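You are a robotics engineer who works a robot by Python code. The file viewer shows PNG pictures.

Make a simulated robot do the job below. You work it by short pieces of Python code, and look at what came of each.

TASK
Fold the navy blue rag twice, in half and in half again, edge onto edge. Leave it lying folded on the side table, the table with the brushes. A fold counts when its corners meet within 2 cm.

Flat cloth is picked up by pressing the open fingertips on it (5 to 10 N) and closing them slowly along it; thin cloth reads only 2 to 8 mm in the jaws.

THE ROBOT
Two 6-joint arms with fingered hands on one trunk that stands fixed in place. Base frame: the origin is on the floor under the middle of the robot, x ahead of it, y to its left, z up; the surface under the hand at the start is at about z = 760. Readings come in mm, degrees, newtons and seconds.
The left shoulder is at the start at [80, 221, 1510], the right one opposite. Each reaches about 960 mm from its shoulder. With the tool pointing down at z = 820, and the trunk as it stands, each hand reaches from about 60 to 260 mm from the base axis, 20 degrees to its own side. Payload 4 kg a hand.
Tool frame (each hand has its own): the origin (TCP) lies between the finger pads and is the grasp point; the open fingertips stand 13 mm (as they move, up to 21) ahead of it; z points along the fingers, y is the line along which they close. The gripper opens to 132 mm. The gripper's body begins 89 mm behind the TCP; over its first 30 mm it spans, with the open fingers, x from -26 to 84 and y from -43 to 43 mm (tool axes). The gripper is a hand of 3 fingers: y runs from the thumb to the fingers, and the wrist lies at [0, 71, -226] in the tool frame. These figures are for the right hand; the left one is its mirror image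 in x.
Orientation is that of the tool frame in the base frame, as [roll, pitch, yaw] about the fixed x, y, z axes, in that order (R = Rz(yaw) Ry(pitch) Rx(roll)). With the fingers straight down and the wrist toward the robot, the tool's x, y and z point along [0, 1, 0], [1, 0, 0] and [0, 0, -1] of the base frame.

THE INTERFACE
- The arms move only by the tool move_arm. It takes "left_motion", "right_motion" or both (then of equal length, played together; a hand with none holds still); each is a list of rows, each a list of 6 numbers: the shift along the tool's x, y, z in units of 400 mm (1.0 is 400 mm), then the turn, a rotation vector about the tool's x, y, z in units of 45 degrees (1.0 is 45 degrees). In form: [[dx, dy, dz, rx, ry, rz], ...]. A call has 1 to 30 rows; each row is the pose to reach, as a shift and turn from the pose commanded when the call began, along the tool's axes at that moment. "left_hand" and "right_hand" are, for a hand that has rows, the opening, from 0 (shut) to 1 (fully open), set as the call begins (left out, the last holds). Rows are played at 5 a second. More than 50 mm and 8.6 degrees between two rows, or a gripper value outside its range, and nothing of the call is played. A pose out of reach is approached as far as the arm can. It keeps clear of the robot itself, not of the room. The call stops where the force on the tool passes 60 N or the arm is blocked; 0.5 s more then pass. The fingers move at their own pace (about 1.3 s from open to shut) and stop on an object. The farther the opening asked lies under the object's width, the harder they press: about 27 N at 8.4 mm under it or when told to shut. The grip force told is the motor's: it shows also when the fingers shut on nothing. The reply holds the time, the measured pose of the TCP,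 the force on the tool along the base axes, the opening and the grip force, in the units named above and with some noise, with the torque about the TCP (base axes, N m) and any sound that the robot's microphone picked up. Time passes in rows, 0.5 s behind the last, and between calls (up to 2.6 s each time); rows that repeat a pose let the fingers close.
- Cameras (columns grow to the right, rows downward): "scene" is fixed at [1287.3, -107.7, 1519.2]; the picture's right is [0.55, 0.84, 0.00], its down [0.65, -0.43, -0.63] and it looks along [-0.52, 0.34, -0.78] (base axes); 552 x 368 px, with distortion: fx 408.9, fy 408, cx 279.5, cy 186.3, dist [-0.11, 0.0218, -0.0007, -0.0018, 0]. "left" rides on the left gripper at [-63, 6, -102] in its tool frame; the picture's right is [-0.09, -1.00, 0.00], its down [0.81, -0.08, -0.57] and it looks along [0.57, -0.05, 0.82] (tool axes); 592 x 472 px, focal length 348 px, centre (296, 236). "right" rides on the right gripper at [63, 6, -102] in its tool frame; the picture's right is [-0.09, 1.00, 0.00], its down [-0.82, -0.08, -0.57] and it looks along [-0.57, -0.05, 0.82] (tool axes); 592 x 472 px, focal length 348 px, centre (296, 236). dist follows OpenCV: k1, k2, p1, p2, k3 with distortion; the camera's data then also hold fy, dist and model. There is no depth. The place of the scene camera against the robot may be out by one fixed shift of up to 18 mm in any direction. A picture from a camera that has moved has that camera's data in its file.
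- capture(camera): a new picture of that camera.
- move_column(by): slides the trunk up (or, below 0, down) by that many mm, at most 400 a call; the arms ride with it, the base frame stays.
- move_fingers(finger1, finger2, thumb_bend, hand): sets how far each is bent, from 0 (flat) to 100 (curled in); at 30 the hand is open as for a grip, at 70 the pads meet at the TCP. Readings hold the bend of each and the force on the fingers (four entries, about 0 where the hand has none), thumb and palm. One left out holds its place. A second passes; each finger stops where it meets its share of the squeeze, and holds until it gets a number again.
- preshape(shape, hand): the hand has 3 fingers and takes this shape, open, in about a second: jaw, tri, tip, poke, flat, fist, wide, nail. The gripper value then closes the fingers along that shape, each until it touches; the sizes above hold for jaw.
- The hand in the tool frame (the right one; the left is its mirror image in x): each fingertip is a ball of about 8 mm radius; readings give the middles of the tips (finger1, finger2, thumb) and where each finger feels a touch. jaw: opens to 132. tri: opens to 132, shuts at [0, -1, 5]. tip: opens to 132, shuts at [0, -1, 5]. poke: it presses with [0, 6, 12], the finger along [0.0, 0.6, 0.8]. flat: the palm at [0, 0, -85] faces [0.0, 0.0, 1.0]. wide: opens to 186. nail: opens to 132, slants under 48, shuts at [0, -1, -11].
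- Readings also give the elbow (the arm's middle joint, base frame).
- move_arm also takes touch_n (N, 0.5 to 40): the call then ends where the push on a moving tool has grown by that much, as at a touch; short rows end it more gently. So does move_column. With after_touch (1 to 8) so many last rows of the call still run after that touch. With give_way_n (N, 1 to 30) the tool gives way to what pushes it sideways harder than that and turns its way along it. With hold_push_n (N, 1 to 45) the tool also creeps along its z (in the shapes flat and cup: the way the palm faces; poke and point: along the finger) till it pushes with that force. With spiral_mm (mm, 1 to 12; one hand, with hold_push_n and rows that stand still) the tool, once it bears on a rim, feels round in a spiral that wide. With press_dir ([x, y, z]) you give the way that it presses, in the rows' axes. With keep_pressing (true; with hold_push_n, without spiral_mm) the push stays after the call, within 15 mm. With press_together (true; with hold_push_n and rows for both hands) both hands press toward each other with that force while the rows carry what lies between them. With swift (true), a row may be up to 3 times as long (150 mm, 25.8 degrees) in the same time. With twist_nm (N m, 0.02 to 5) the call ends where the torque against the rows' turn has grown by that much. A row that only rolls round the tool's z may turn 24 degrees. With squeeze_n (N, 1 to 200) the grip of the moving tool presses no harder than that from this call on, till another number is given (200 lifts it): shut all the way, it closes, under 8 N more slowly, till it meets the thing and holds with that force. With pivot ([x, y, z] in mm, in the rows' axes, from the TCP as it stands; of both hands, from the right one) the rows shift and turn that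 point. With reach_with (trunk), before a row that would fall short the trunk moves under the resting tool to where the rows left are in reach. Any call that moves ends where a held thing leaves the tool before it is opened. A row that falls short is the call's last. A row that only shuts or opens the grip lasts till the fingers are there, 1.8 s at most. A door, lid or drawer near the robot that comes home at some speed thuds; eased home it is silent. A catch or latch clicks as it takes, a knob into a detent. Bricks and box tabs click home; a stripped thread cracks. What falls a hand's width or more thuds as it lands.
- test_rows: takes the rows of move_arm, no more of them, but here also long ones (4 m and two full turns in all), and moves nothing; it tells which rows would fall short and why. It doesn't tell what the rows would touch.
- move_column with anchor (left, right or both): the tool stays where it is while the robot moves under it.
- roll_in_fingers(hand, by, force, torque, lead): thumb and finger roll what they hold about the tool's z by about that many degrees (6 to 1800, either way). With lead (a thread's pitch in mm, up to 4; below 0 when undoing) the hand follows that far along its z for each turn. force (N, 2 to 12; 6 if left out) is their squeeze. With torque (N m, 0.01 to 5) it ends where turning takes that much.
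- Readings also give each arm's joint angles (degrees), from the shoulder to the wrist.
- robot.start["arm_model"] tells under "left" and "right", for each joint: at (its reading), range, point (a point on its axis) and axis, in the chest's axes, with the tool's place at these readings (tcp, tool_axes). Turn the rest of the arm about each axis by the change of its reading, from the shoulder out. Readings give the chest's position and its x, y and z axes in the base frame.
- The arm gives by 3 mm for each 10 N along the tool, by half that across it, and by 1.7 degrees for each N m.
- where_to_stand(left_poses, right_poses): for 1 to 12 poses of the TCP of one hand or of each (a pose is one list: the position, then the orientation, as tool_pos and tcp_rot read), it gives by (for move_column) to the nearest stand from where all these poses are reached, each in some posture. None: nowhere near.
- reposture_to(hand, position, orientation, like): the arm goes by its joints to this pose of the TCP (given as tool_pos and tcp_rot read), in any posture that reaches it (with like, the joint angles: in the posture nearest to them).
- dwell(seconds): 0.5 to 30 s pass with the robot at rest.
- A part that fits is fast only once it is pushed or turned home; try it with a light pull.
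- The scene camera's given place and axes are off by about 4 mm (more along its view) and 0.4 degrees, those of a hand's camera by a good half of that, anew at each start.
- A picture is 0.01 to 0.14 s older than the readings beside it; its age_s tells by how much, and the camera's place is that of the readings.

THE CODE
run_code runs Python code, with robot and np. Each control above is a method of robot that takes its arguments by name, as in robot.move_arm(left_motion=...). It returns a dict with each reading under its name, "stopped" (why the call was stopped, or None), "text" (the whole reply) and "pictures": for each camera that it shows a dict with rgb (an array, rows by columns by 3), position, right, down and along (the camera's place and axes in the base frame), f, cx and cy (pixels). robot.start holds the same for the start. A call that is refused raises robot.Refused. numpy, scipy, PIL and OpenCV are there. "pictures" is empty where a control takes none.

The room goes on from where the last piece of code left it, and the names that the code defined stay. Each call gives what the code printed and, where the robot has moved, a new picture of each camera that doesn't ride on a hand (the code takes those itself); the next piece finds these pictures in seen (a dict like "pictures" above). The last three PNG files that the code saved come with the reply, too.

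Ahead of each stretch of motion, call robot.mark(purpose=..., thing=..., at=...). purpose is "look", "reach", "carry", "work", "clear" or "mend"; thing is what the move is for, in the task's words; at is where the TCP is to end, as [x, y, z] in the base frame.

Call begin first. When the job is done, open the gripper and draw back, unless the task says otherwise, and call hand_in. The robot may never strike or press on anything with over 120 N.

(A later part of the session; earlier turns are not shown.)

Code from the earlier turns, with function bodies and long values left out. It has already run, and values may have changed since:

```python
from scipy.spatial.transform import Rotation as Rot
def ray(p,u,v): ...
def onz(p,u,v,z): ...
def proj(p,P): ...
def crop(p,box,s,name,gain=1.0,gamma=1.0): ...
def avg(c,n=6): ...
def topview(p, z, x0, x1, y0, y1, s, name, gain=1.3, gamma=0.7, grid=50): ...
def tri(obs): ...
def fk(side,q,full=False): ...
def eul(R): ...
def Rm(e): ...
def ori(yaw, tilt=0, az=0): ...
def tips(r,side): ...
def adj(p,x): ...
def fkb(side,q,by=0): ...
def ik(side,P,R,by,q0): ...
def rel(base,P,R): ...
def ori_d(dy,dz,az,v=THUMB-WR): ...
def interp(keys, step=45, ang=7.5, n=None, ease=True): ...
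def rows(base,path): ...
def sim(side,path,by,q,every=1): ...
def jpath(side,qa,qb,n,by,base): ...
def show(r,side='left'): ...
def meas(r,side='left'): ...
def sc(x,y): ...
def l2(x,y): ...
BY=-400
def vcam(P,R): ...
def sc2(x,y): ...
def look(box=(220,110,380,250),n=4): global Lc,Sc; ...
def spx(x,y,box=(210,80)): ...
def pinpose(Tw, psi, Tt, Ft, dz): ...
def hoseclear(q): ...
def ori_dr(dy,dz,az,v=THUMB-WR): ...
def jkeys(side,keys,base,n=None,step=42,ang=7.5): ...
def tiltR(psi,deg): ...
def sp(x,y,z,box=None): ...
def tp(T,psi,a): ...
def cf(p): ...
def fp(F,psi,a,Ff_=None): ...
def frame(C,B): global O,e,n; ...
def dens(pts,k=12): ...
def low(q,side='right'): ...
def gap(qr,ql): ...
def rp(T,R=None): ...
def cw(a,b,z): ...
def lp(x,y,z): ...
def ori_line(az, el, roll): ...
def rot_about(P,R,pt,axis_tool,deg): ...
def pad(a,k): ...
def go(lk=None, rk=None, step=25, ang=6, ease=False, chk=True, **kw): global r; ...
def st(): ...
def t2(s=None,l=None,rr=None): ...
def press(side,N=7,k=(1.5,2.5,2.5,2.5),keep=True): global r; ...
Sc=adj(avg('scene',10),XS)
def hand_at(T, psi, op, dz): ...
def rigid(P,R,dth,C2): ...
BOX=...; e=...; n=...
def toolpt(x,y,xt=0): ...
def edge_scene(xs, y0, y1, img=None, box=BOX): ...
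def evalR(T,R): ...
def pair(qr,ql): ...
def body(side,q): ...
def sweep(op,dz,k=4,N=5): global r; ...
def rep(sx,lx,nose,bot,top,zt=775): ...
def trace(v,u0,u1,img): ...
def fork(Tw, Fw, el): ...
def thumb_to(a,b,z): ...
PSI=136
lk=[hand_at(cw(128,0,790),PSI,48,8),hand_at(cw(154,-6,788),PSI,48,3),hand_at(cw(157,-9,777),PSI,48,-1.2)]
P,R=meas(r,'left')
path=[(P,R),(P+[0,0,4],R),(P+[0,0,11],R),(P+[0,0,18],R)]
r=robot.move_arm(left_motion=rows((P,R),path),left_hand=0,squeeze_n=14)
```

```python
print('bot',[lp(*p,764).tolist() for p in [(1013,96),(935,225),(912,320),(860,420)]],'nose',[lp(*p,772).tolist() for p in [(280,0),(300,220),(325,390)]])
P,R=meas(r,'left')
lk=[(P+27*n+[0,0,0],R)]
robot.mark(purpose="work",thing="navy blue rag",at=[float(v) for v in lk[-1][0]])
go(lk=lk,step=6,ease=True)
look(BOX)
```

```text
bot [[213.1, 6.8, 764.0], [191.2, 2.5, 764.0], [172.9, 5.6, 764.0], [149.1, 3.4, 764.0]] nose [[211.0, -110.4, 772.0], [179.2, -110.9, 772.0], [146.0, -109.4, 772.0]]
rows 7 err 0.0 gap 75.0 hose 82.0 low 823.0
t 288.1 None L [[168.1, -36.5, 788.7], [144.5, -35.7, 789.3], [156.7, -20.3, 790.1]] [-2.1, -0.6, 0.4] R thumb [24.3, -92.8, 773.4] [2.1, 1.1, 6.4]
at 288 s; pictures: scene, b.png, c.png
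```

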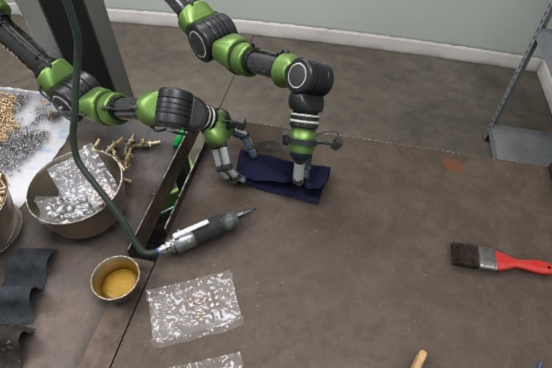

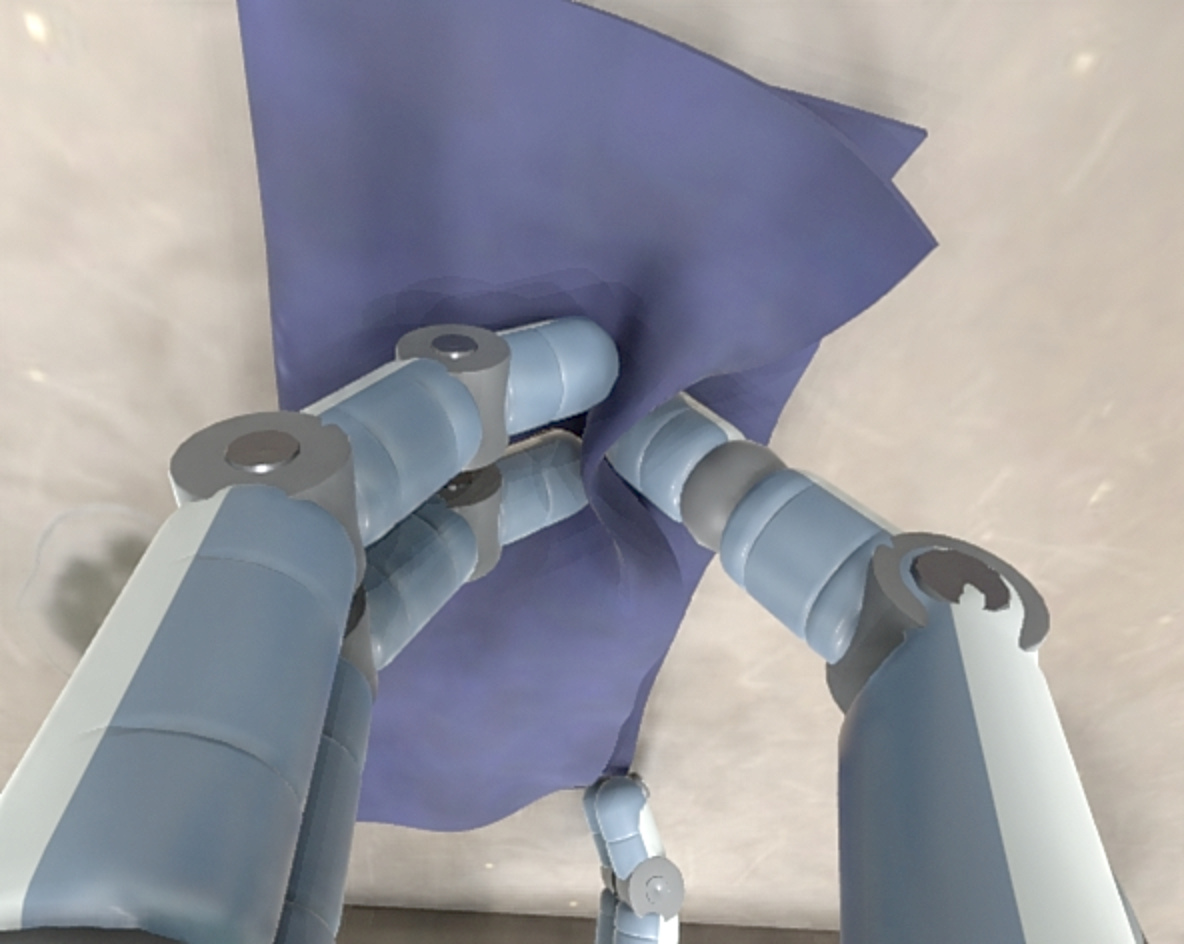

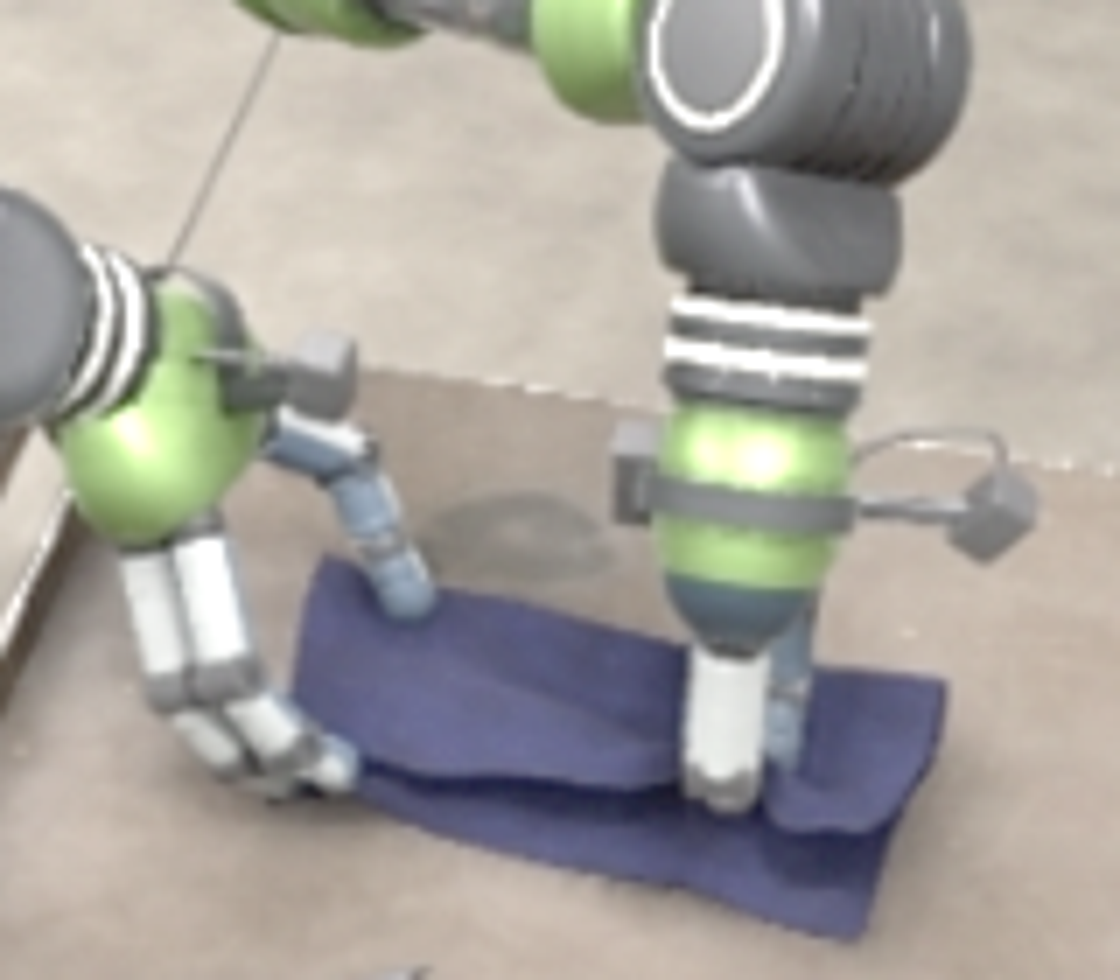

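```python
print('bot',[lp(*p,764).tolist() for p in [(927,131),(892,180),(820,340),(770,440),(700,580),(655,680)]])
for p in [(238,0),(262,200),(280,405)]: print('nose',[lp(*p,z).tolist() for z in (768,780)])
for u,v in edge_scene([830,860,890,920],640,720)+edge_scene([480,540,600,660],575,690):
    print(u,round(v,2),[cf(onz(Sc,u,v,z)).tolist() for z in (768,780)])
print('B',cf(sp(858,940,764)),'A',t2((862,830),(937,243)))
```

```text
bot [[205.9, 21.5, 764.0], [197.4, 18.6, 764.0], [166.0, 15.6, 764.0], [141.2, 12.1, 764.0], [97.2, 6.0, 764.0], [56.3, 1.7, 764.0]]
nose [[209.7, -91.4, 768.0], [210.6, -86.4, 780.0]]
nose [[180.3, -91.8, 768.0], [183.9, -86.8, 780.0]]
nose [[138.5, -93.7, 768.0], [146.0, -88.5, 780.0]]
313 164.73 [[178.2, -98.5, 768.0], [179.3, -87.7, 780.0]]
317 164.94 [[188.0, -100.1, 768.0], [188.9, -89.2, 780.0]]
322 165.55 [[200.4, -100.9, 768.0], [201.1, -90.0, 780.0]]
326 166.0 [[210.2, -101.7, 768.0], [210.8, -90.8, 780.0]]
263 154.33 [[49.5, -104.6, 768.0], [52.6, -93.6, 780.0]]
272 156.25 [[73.1, -103.3, 768.0], [75.9, -92.4, 780.0]]
280 158.39 [[94.3, -100.8, 768.0], [96.7, -89.8, 780.0]]
289 160.78 [[117.8, -97.9, 768.0], [119.9, -87.1, 780.0]]
B [207.9  14.9 764. ] A ([201.6, 6.5, 811.2], 2.6)
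at 288 s; pictures: none, as the robot has not moved
```

```python
P,R=meas(r,'left')
lk=[(P+13*n-5*e+[0,0,-3],R)]
robot.mark(purpose="work",thing="navy blue rag",at=[float(v) for v in lk[-1][0]])
go(lk=lk,step=5)
look(BOX)
```

```text
rows 3 err 0.0 gap 71.0 hose 82.0 low 824.0
t 289.2 None L [[162.7, -23.6, 784.8], [139.1, -22.7, 785.4], [151.3, -7.3, 786.2]] [-2.0, -0.5, -0.4] R thumb [24.5, -92.9, 773.7] [2.5, 1.2, 9.4]
at 289 s; pictures: scene, b.png, c.png
```

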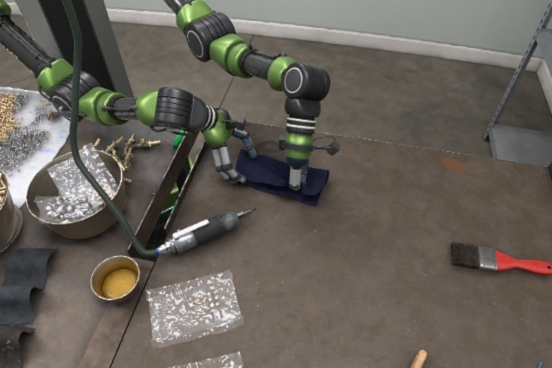

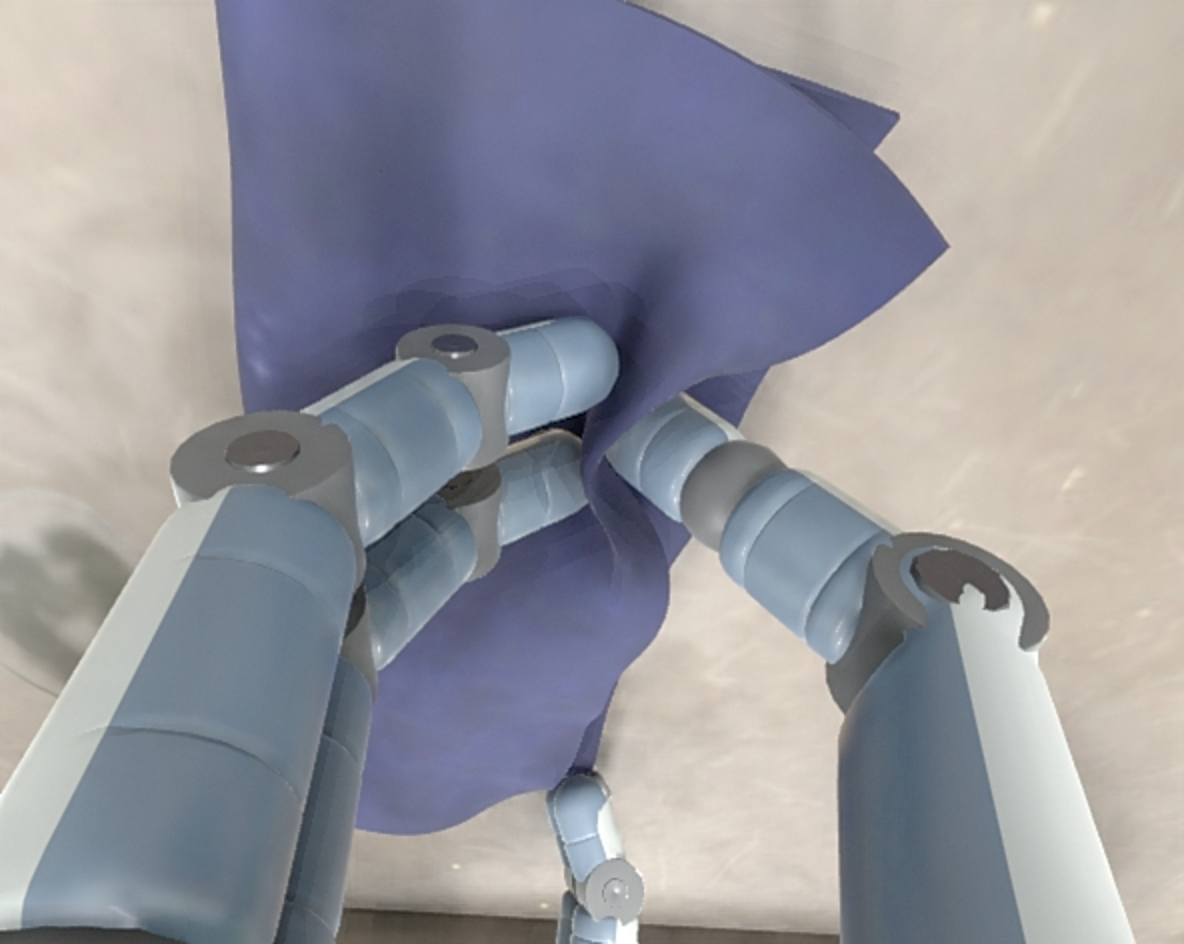

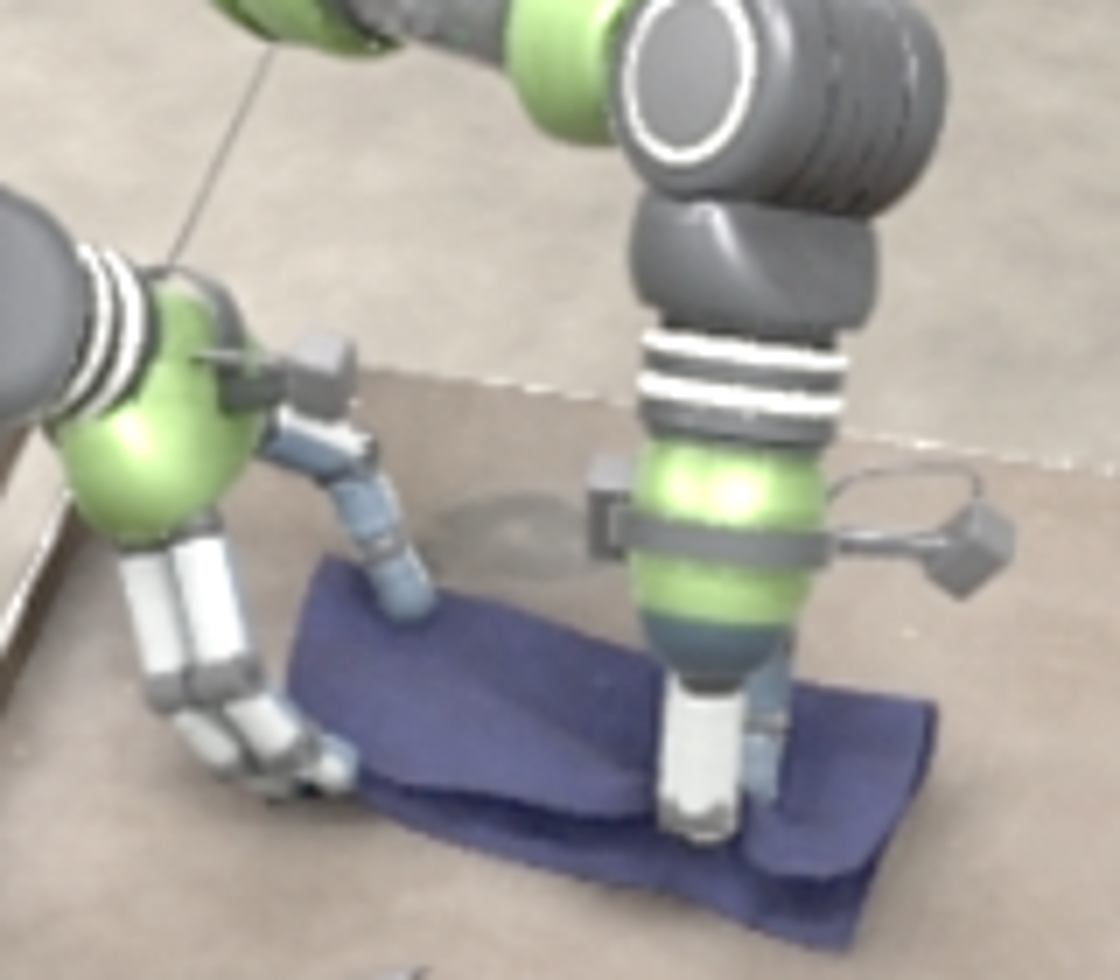

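```python
print('bot',[lp(*p,764).tolist() for p in [(899,116),(875,150),(768,370),(740,425),(672,560),(605,710)]])
for p in [(216,0),(231,200),(245,405)]: print('nose',[lp(*p,z).tolist() for z in (768,780)])
for u,v in edge_scene([810,840,870,900],660,740)+edge_scene([480,540,600,640],575,700):
    print(u,round(v,2),[cf(onz(Sc,u,v,z)).tolist() for z in (768,780)])
print('B',cf(sp(848,950,764)),'A',t2((835,875),(949,246)))
```

```text
bot [[203.3, 27.0, 764.0], [197.8, 25.0, 764.0], [155.4, 18.5, 764.0], [142.0, 16.1, 764.0], [102.2, 9.4, 764.0], [41.7, 1.6, 764.0]]
nose [[204.8, -80.1, 768.0], [205.7, -74.7, 780.0]]
nose [[176.0, -82.4, 768.0], [179.7, -76.8, 780.0]]
nose [[135.2, -86.0, 768.0], [142.8, -80.1, 780.0]]
310 166.98 [[172.3, -89.5, 768.0], [173.5, -78.7, 780.0]]
314 167.7 [[182.3, -89.4, 768.0], [183.3, -78.7, 780.0]]
319 168.45 [[194.7, -89.8, 768.0], [195.5, -79.0, 780.0]]
323 168.88 [[204.5, -90.6, 768.0], [205.1, -79.9, 780.0]]
263 154.69 [[49.8, -103.4, 768.0], [52.9, -92.5, 780.0]]
272 157.56 [[74.1, -99.0, 768.0], [76.9, -88.1, 780.0]]
280 160.5 [[95.8, -93.8, 768.0], [98.2, -83.0, 780.0]]
286 162.03 [[111.5, -92.1, 768.0], [113.6, -81.3, 780.0]]
B [205.4  19.7 764. ] A ([196.2, 21.8, 805.5], 2.3)
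at 289 s; pictures: none, as the robot has not moved
```

```python
ql=np.array(r['left_joint angles']); qr0=np.array(r['right_joint angles'])
Fc=cw(149,-17,773); Ffc=np.array([0,7.5,6.5])
def lpose(psi,tilt,lean=0):
    R=tiltR(psi,tilt)@Rot.from_euler('y',lean,degrees=True).as_matrix(); return (Fc-R@Ffc,R)
def nose_n(al): return np.interp(al,[25,75,110,140,180,205],[-102,-90,-84,-80,-75,-72])
KN=np.array([[s,y,z] for s in (-14,14) for y,z in ((36,-20),(36,-50),(10,-10),(-20,-40))])
for lo in ((136,0,0),(110,0,0),(136,8,0),(160,0,0),(115,0,12),(115,0,-12)):
    ql2,er=ik('left',*lpose(*lo),BY,ql)
    if er>1: print(lo,'unreach',round(er)); continue
    for al in (75,110,140,170):
        best=[]
        for az in (205,215,225,235,245):
            for el in (30,36,42,48,54):
                for roll in (60,75):
                    R_=ori_line(az,el,roll); P_,_=rp(cw(al,nose_n(al)+8,773),R_); q,e2=ik('right',P_,R_,BY,qr0)
                    if e2<1 and low(q)>=815 and (P_+KN@R_.T)[:,2].min()>=782 and hoseclear(q)[0]>27: best.append((gap(q,ql2),az,el,roll,low(q)))
        best.sort(reverse=True); print(lo,al,best[:2])
```

```text
(136, 0, 0) 75 [(54, 245, 42, 75, 816), (51, 235, 48, 60, 822)]
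(136, 0, 0) 110 [(34, 225, 42, 75, 823), (29, 245, 36, 75, 835)]
(136, 0, 0) 140 [(19, 225, 36, 75, 834), (18, 215, 36, 75, 830)]
(136, 0, 0) 170 [(1, 215, 36, 75, 875), (-9, 225, 36, 75, 880)]
(110, 0, 0) unreach 9
(136, 8, 0) unreach 5
(160, 0, 0) 75 [(48, 245, 42, 75, 816), (39, 245, 48, 60, 838)]
(160, 0, 0) 110 [(31, 245, 36, 75, 835), (24, 235, 42, 75, 835)]
(160, 0, 0) 140 [(18, 225, 36, 75, 834), (12, 235, 36, 75, 849)]
(160, 0, 0) 170 [(-7, 225, 36, 75, 880), (-14, 215, 36, 75, 875)]
(115, 0, 12) unreach 41
(115, 0, -12) 75 [(28, 245, 42, 75, 816), (25, 235, 48, 60, 822)]
(115, 0, -12) 110 [(11, 225, 42, 75, 823), (8, 215, 42, 75, 821)]
(115, 0, -12) 140 [(3, 215, 36, 75, 830), (-7, 225, 36, 75, 834)]
(115, 0, -12) 170 [(-23, 215, 36, 75, 875), (-29, 215, 42, 75, 915)]
at 289 s; pictures: none, as the robot has not moved
```

```python
P,R=meas(r,'left')
robot.mark(purpose="work",thing="navy blue rag",at=[float(v) for v in P+5*n-2*e+[0,0,-12]])
path=[(P+3*n-1*e+[0,0,-3],R),(P+5*n-2*e+[0,0,-7],R)]+[(P+5*n-2*e+[0,0,-10],R)]*4
r=robot.move_arm(left_motion=rows((P,R),path),hold_push_n=7,press_dir=(R.T@np.array([0,0,-1.])).tolist(),keep_pressing=True); st()
look(BOX)
```

```text
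t 290.8 None L [[161.5, -18.2, 772.4], [137.9, -17.4, 772.8], [150.1, -2.0, 773.7]] [-5.7, 0.5, 6.5] R thumb [24.4, -92.8, 773.5] [3.7, 0.5, 8.6]
at 291 s; pictures: scene, b.png, c.png
```

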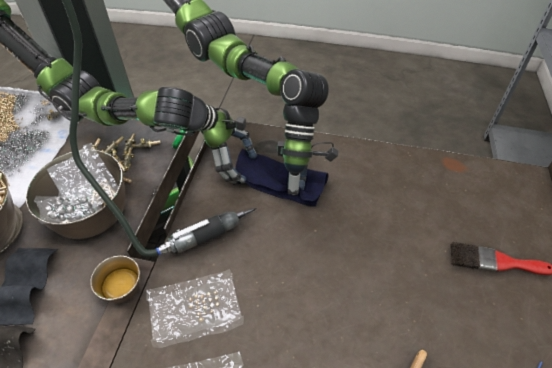

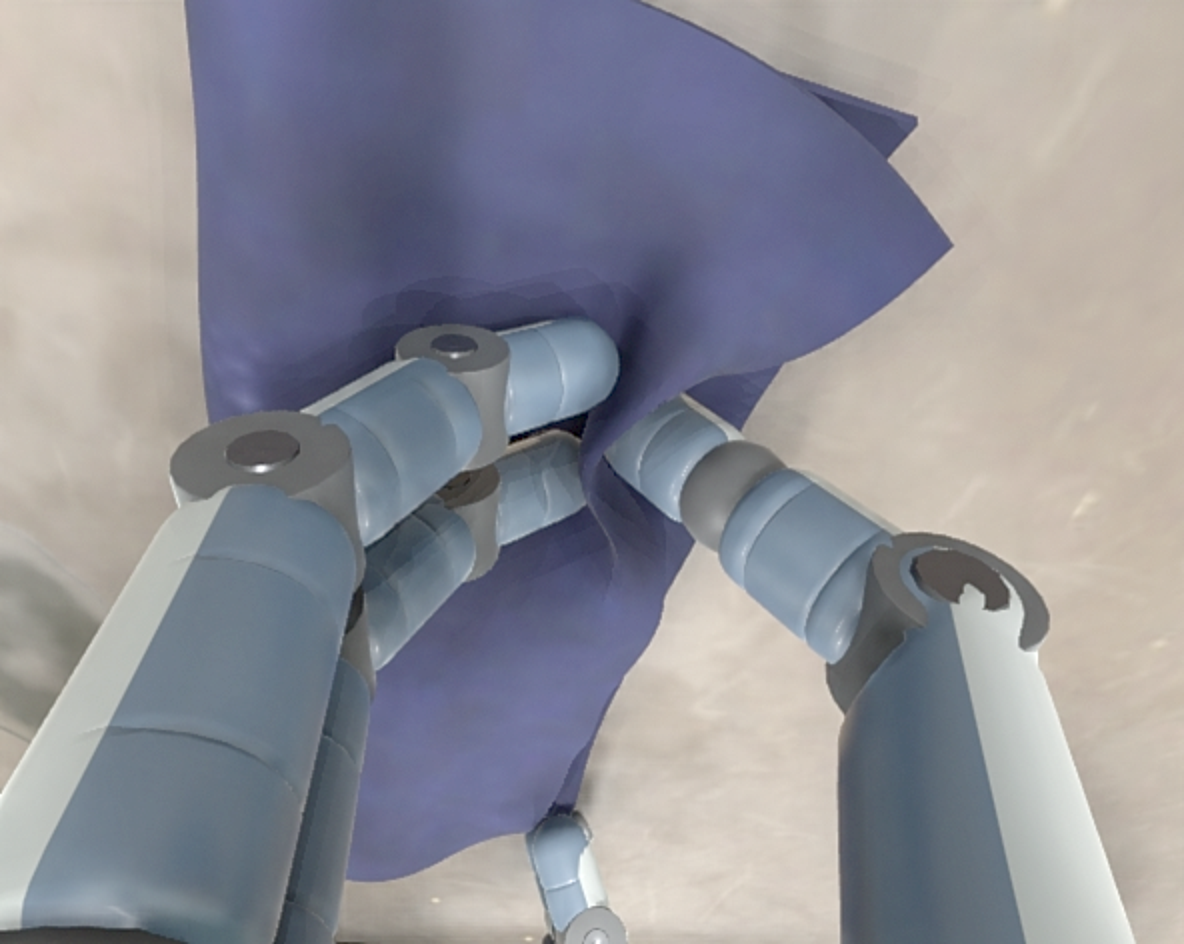

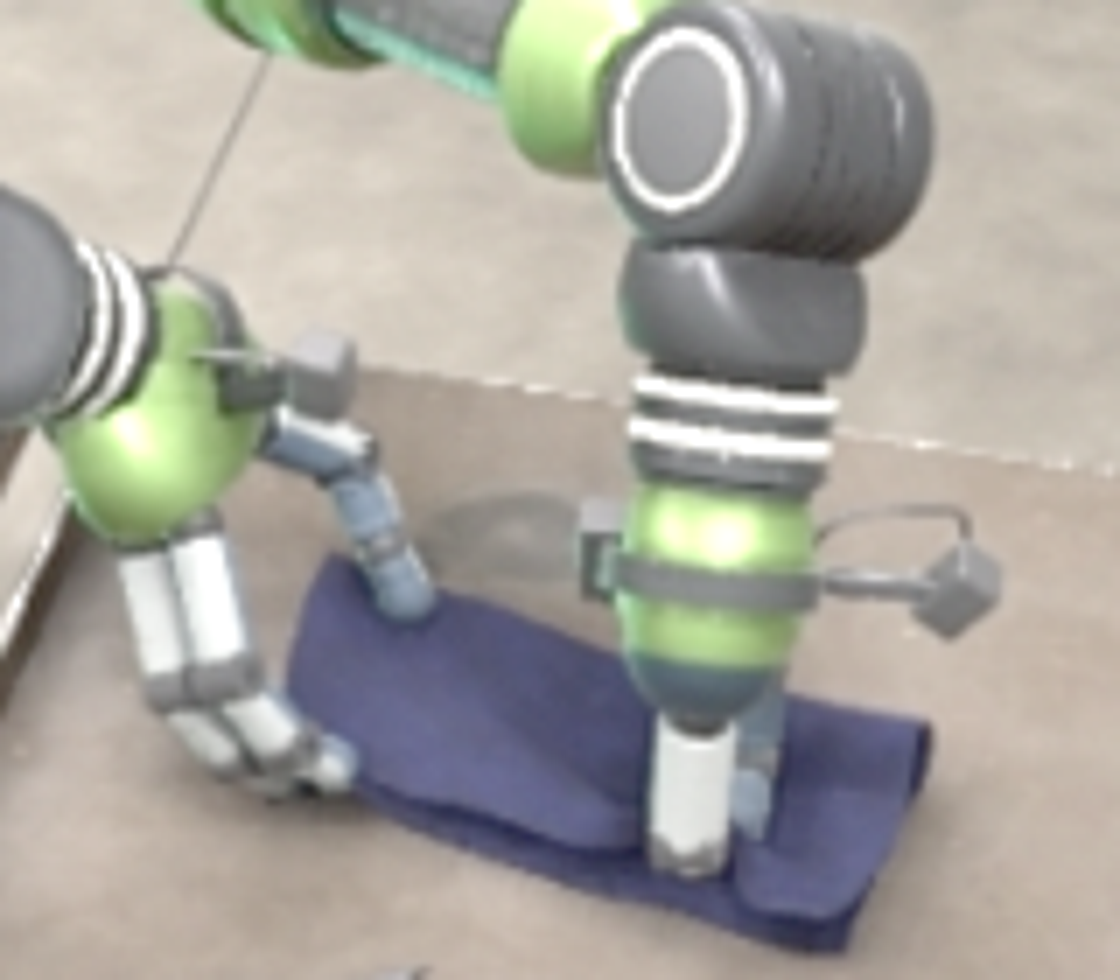

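```python
P,R=meas(r,'right')
R1=ori_line(235,49,62)
rk=[(P+3*e+1.5*n+[0,0,3],R),(P+8*e+3*n+[0,0,18],R),rp(cw(55,-118,822),R1)]
robot.mark(purpose="reach",thing="navy blue rag",at=[float(v) for v in rk[-1][0]])
go(rk=rk,step=14,ease=True)
r=robot.move_fingers(finger1=100,finger2=100,thumb_bend=30,hand='right'); st()
look(BOX); Rc=avg('right',2); crop(Rc,(0,0,592,472),2,'a.png',1.25,0.62)
```

```text
rows 8 err 0.0 gap 16.0 hose 76.0 low 819.0
t 292.9 None L [[163.5, -16.9, 772.1], [139.9, -16.1, 772.7], [152.2, -0.7, 773.5]] [0.2, -0.3, 7.7] R thumb [39.3, -92.6, 819.8] [0.4, 0.7, 0.5]
t 294.2 None L [[163.5, -16.9, 772.1], [139.9, -16.1, 772.7], [152.2, -0.7, 773.5]] [-0.5, 0.8, 7.5] R thumb [53.9, -118.4, 815.3] [-0.3, -0.4, 0.6]
at 294 s; pictures: scene, b.png, c.png, a.png
```

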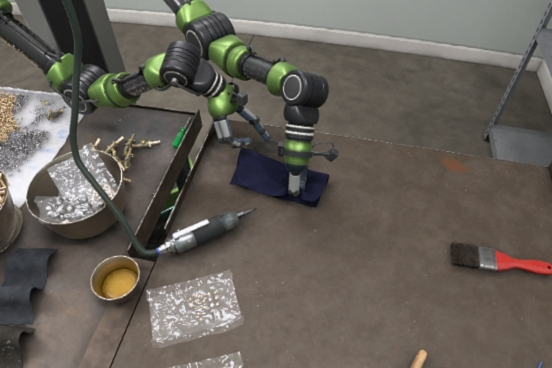

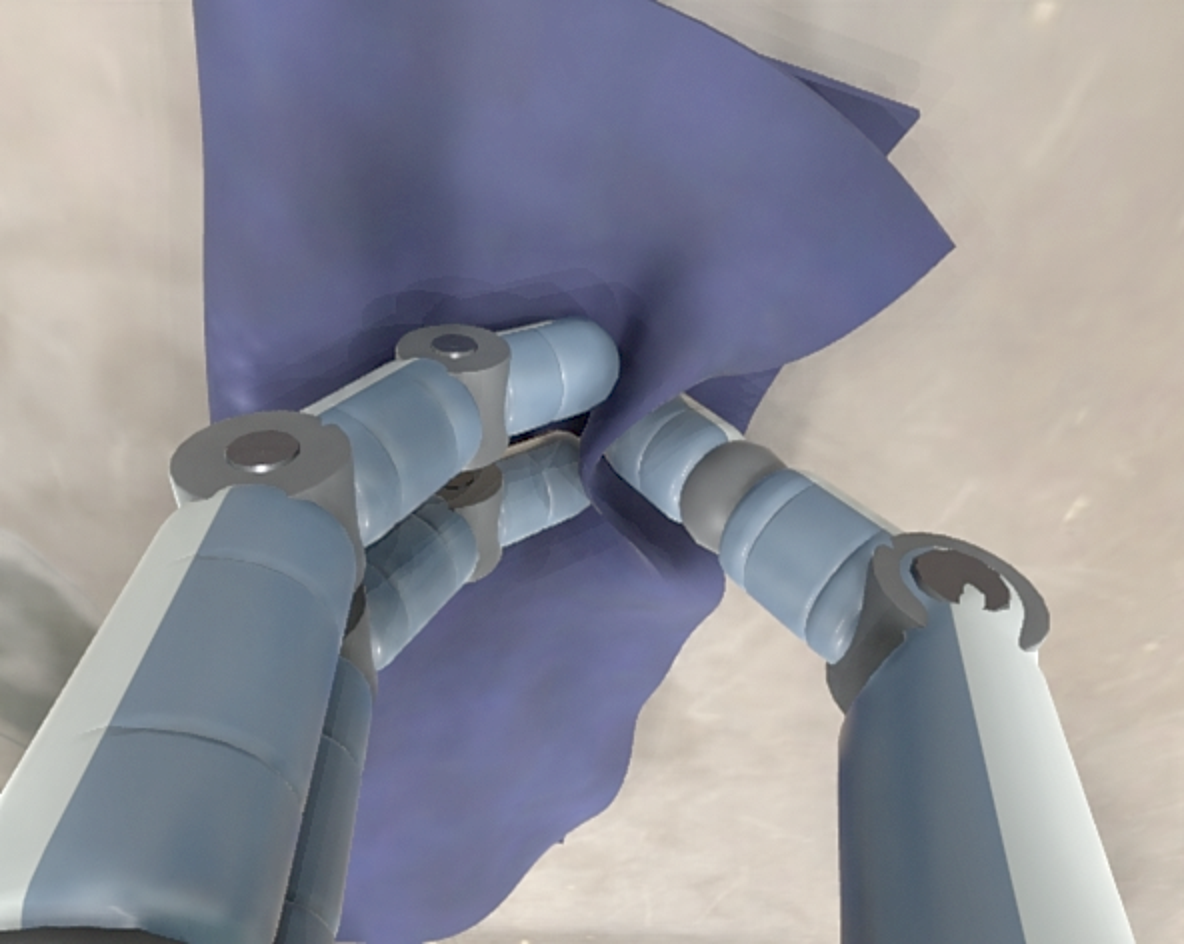

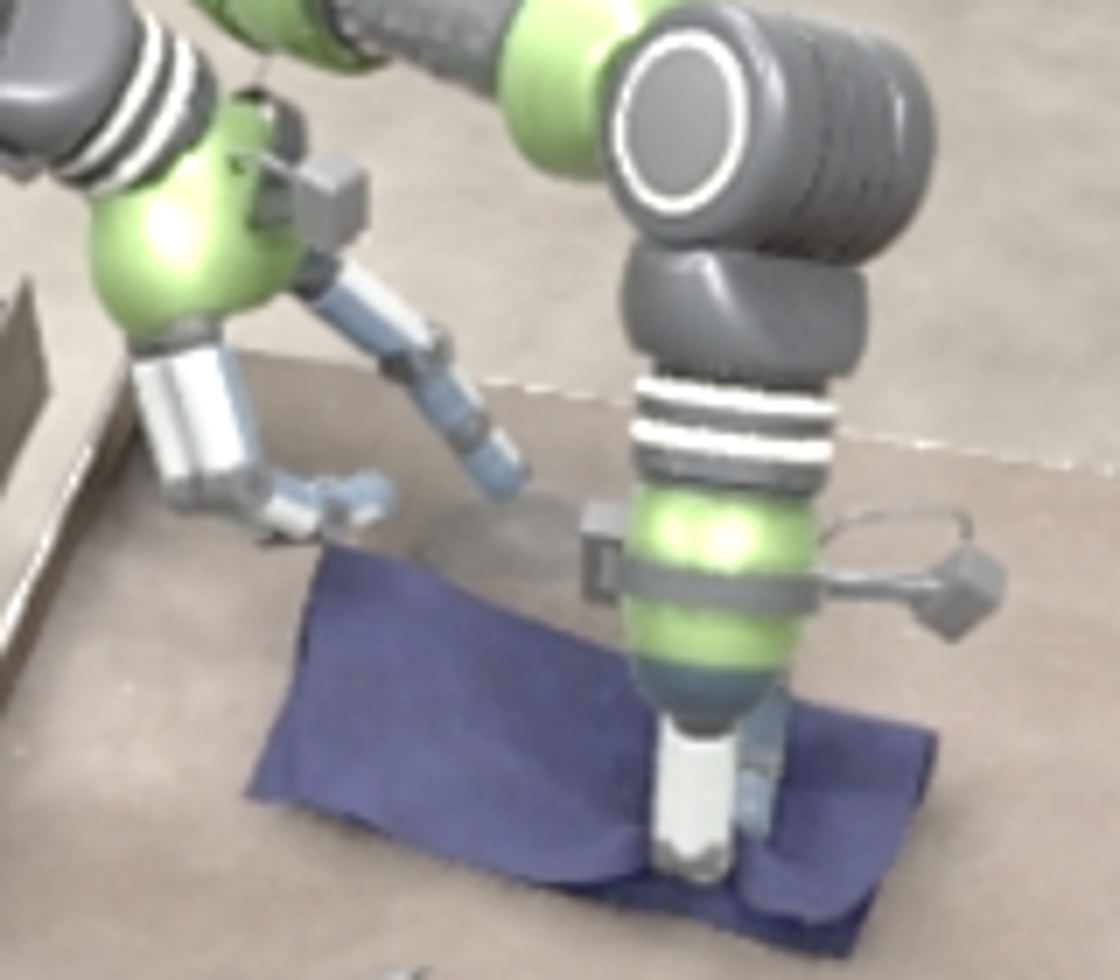

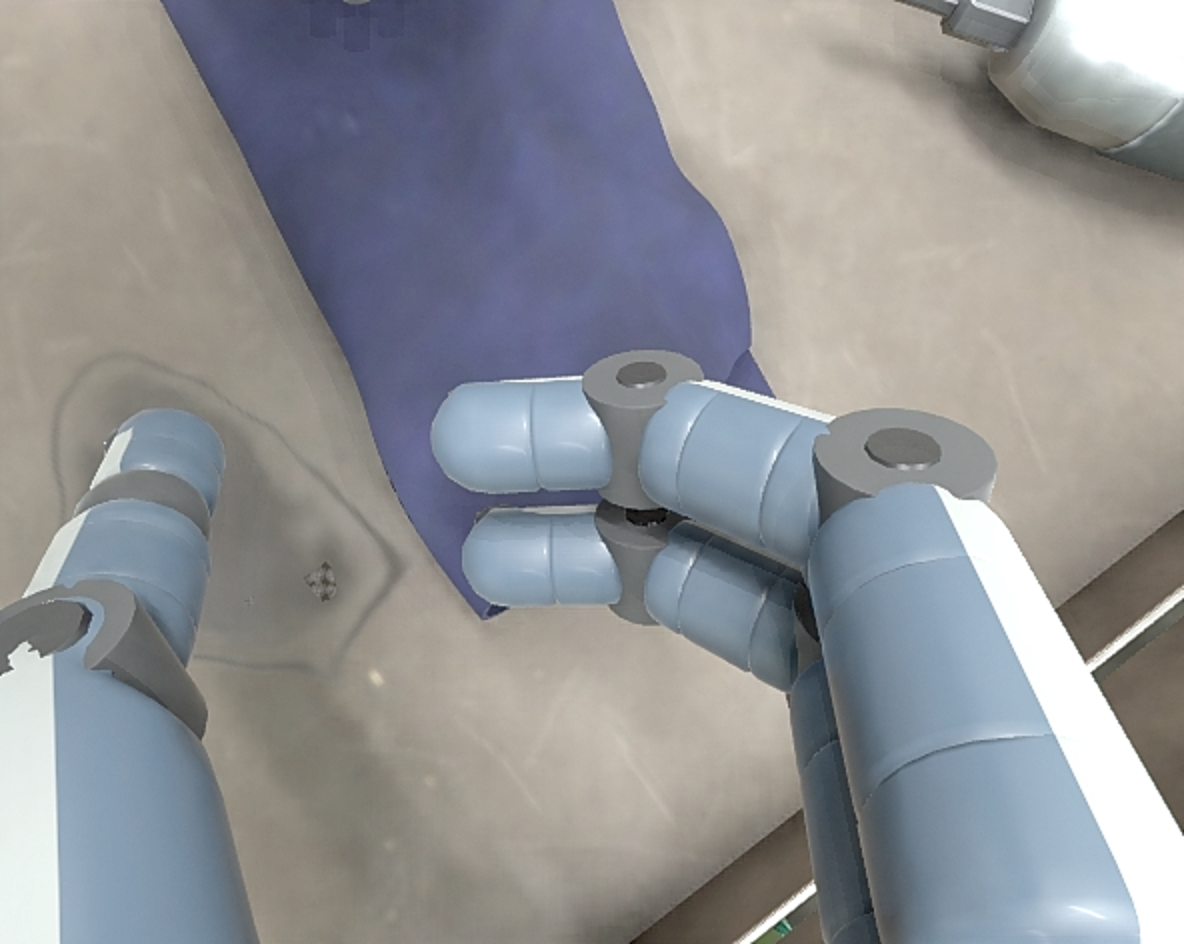

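```python
print(r['right_fingertips'])
Cn=sp(247,797,764); Bn=sp(852,958,764); frame(Cn,Bn); st()
def rr(x,y,z): return cf(onz(Rc,*l2(x,y),z))
print('B left cam',lp(920,115,764),lp(778,370,764),lp(748,430,764))
for p in [(195,0),(204,200),(210,420)]: print('nose L',[lp(*p,z).tolist() for z in (768,780)])
for p in [(162,0),(235,140),(300,270),(350,365),(390,480),(484,618)]: print('nose R',[rr(*p,z).tolist() for z in (768,780)])
for u,v in edge_scene([810,850,890,920],680,760)+edge_scene([360,410,460,520,580],540,680):
    print(u,round(v,2),[cf(onz(Sc,u,v,z)).tolist() for z in (768,780)])
print('top R',[rr(*p,778).tolist() for p in [(615,0),(675,160),(720,220),(750,330)]])
```

```text
[[11.4, -13.5, -17.1], [-11.7, -13.8, -17.0], [0.1, -75.0, 4.2]]
axis 38.4 C [720.2 144.8 764. ] B [887.4 277.1 764. ] [213.2   0.  764. ]
t 294.2 None L [[166.0, -35.1, 772.1], [142.6, -32.0, 772.7], [156.2, -17.8, 773.5]] [-0.5, 0.8, 7.5] R thumb [47.2, -125.6, 815.3] [-0.3, -0.4, 0.6]
B left cam [210.7   7.7 764. ] [165.9   2.8 764. ] [152.4   2.  764. ]
nose L [[201.3, -95.3, 768.0], [202.7, -89.9, 780.0]]
nose L [[174.8, -96.2, 768.0], [179.0, -90.7, 780.0]]
nose L [[133.9, -98.3, 768.0], [142.5, -92.6, 780.0]]
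nose R [[161.1, -96.5, 768.0], [151.4, -95.1, 780.0]]
nose R [[122.9, -97.3, 768.0], [115.7, -95.8, 780.0]]
nose R [[87.2, -98.6, 768.0], [82.4, -97.0, 780.0]]
nose R [[60.4, -99.0, 768.0], [57.4, -97.4, 780.0]]
nose R [[30.1, -104.0, 768.0], [29.1, -102.1, 780.0]]
nose R [[-12.4, -100.0, 768.0], [-10.6, -98.3, 780.0]]
310 169.88 [[170.4, -99.0, 768.0], [172.5, -88.6, 780.0]]
316 171.35 [[185.5, -99.1, 768.0], [187.4, -88.7, 780.0]]
322 172.55 [[200.4, -100.0, 768.0], [202.0, -89.6, 780.0]]
326 173.43 [[210.3, -100.4, 768.0], [211.8, -90.0, 780.0]]
246 148.32 [[-4.2, -117.5, 768.0], [0.7, -106.8, 780.0]]
253 149.67 [[14.4, -118.7, 768.0], [19.0, -108.0, 780.0]]
260 153.54 [[35.9, -111.6, 768.0], [40.2, -101.0, 780.0]]
269 157.35 [[61.8, -106.4, 768.0], [65.7, -95.9, 780.0]]
277 160.4 [[84.1, -103.0, 768.0], [87.6, -92.5, 780.0]]
top R [[108.9, 2.4, 778.0], [67.0, -2.9, 778.0], [48.6, 0.3, 778.0], [20.5, -6.0, 778.0]]
at 294 s; pictures: none, as the robot has not moved
```

```python
ql=np.array(r['left_joint angles']); qr0=np.array(r['right_joint angles'])
def best_ori(T,ql,azs=(215,225,235,245),els=(33,36,39,42,45,48,51,54),rolls=(60,68,76),kz=782):
    best=[]
    for az in azs:
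        for el in els:
            for roll in rolls:
                R_=ori_line(az,el,roll); P_,_=rp(T,R_); q,e2=ik('right',P_,R_,BY,qr0)
                if e2<1 and low(q)>=816 and (P_+KN@R_.T)[:,2].min()>=kz and hoseclear(q)[0]>27: best.append((gap(q,ql),az,el,roll,low(q),round((P_+KN@R_.T)[:,2].min())))
    best.sort(reverse=True); return best[:3]
for al in (55,90,125,157): print(al,best_ori(cw(al,-88,773),ql,kz=786))
```

```text
55 [(56, 235, 51, 68, 819, 794), (56, 235, 51, 60, 819, 790), (55, 245, 48, 76, 822, 796)]
90 [(41, 235, 42, 76, 817, 790), (41, 225, 45, 76, 819, 793), (40, 225, 45, 68, 819, 787)]
125 [(21, 225, 39, 76, 831, 786), (15, 225, 42, 76, 844, 790), (13, 215, 39, 76, 828, 786)]
157 [(0, 215, 39, 76, 872, 786), (-8, 215, 42, 76, 890, 790), (-9, 225, 39, 76, 876, 786)]
at 294 s; pictures: none, as the robot has not moved
```

```python
def nose_press(al,nn,o,N=9,via=None,zh=790):
    global r
    R_=ori_line(*o); P,R=meas(r,'right')
    keys=(via or [])+[rp(cw(al,nn-4,zh),R_),rp(cw(al,nn-1.5,778),R_)]
    robot.mark(purpose="work",thing="navy blue rag",at=[float(v) for v in rp(cw(al,nn,773),R_)[0]])
    if not go(rk=keys,step=14,ease=True): return
    P,R=meas(r,'right'); d=cw(al,nn,775)-tips(r,'right')[2]
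    r=robot.move_arm(right_motion=rows((P,R),[(P+d,R)]*5),hold_push_n=N,press_dir=(R.T@np.array([0,0,-1.])).tolist(),keep_pressing=True); st()
def up_right(h=16): P,R=meas(r,'right'); return [(P+[0,0,h],R)]
nose_press(55,-88,(235,51,66),zh=798)
look(BOX); Rc=avg('right',2); crop(Rc,(0,0,592,472),2,'a.png',1.25,0.62)
```

```text
rows 7 err 0.0 gap 21.0 hose 106.0 low 820.0
t 296.3 None L [[166.0, -35.1, 772.1], [142.6, -32.0, 772.7], [156.2, -17.8, 773.5]] [-0.4, 0.4, 5.6] R thumb [57.1, -90.1, 778.5] [0.6, -0.7, -0.1]
t 297.6 None L [[165.8, -35.1, 772.1], [142.4, -31.9, 772.5], [156.1, -17.8, 773.5]] [0.5, 0.2, 6.1] R thumb [54.4, -89.0, 771.5] [1.4, -0.3, 7.8]
at 298 s; pictures: scene, b.png, c.png, a.png
```

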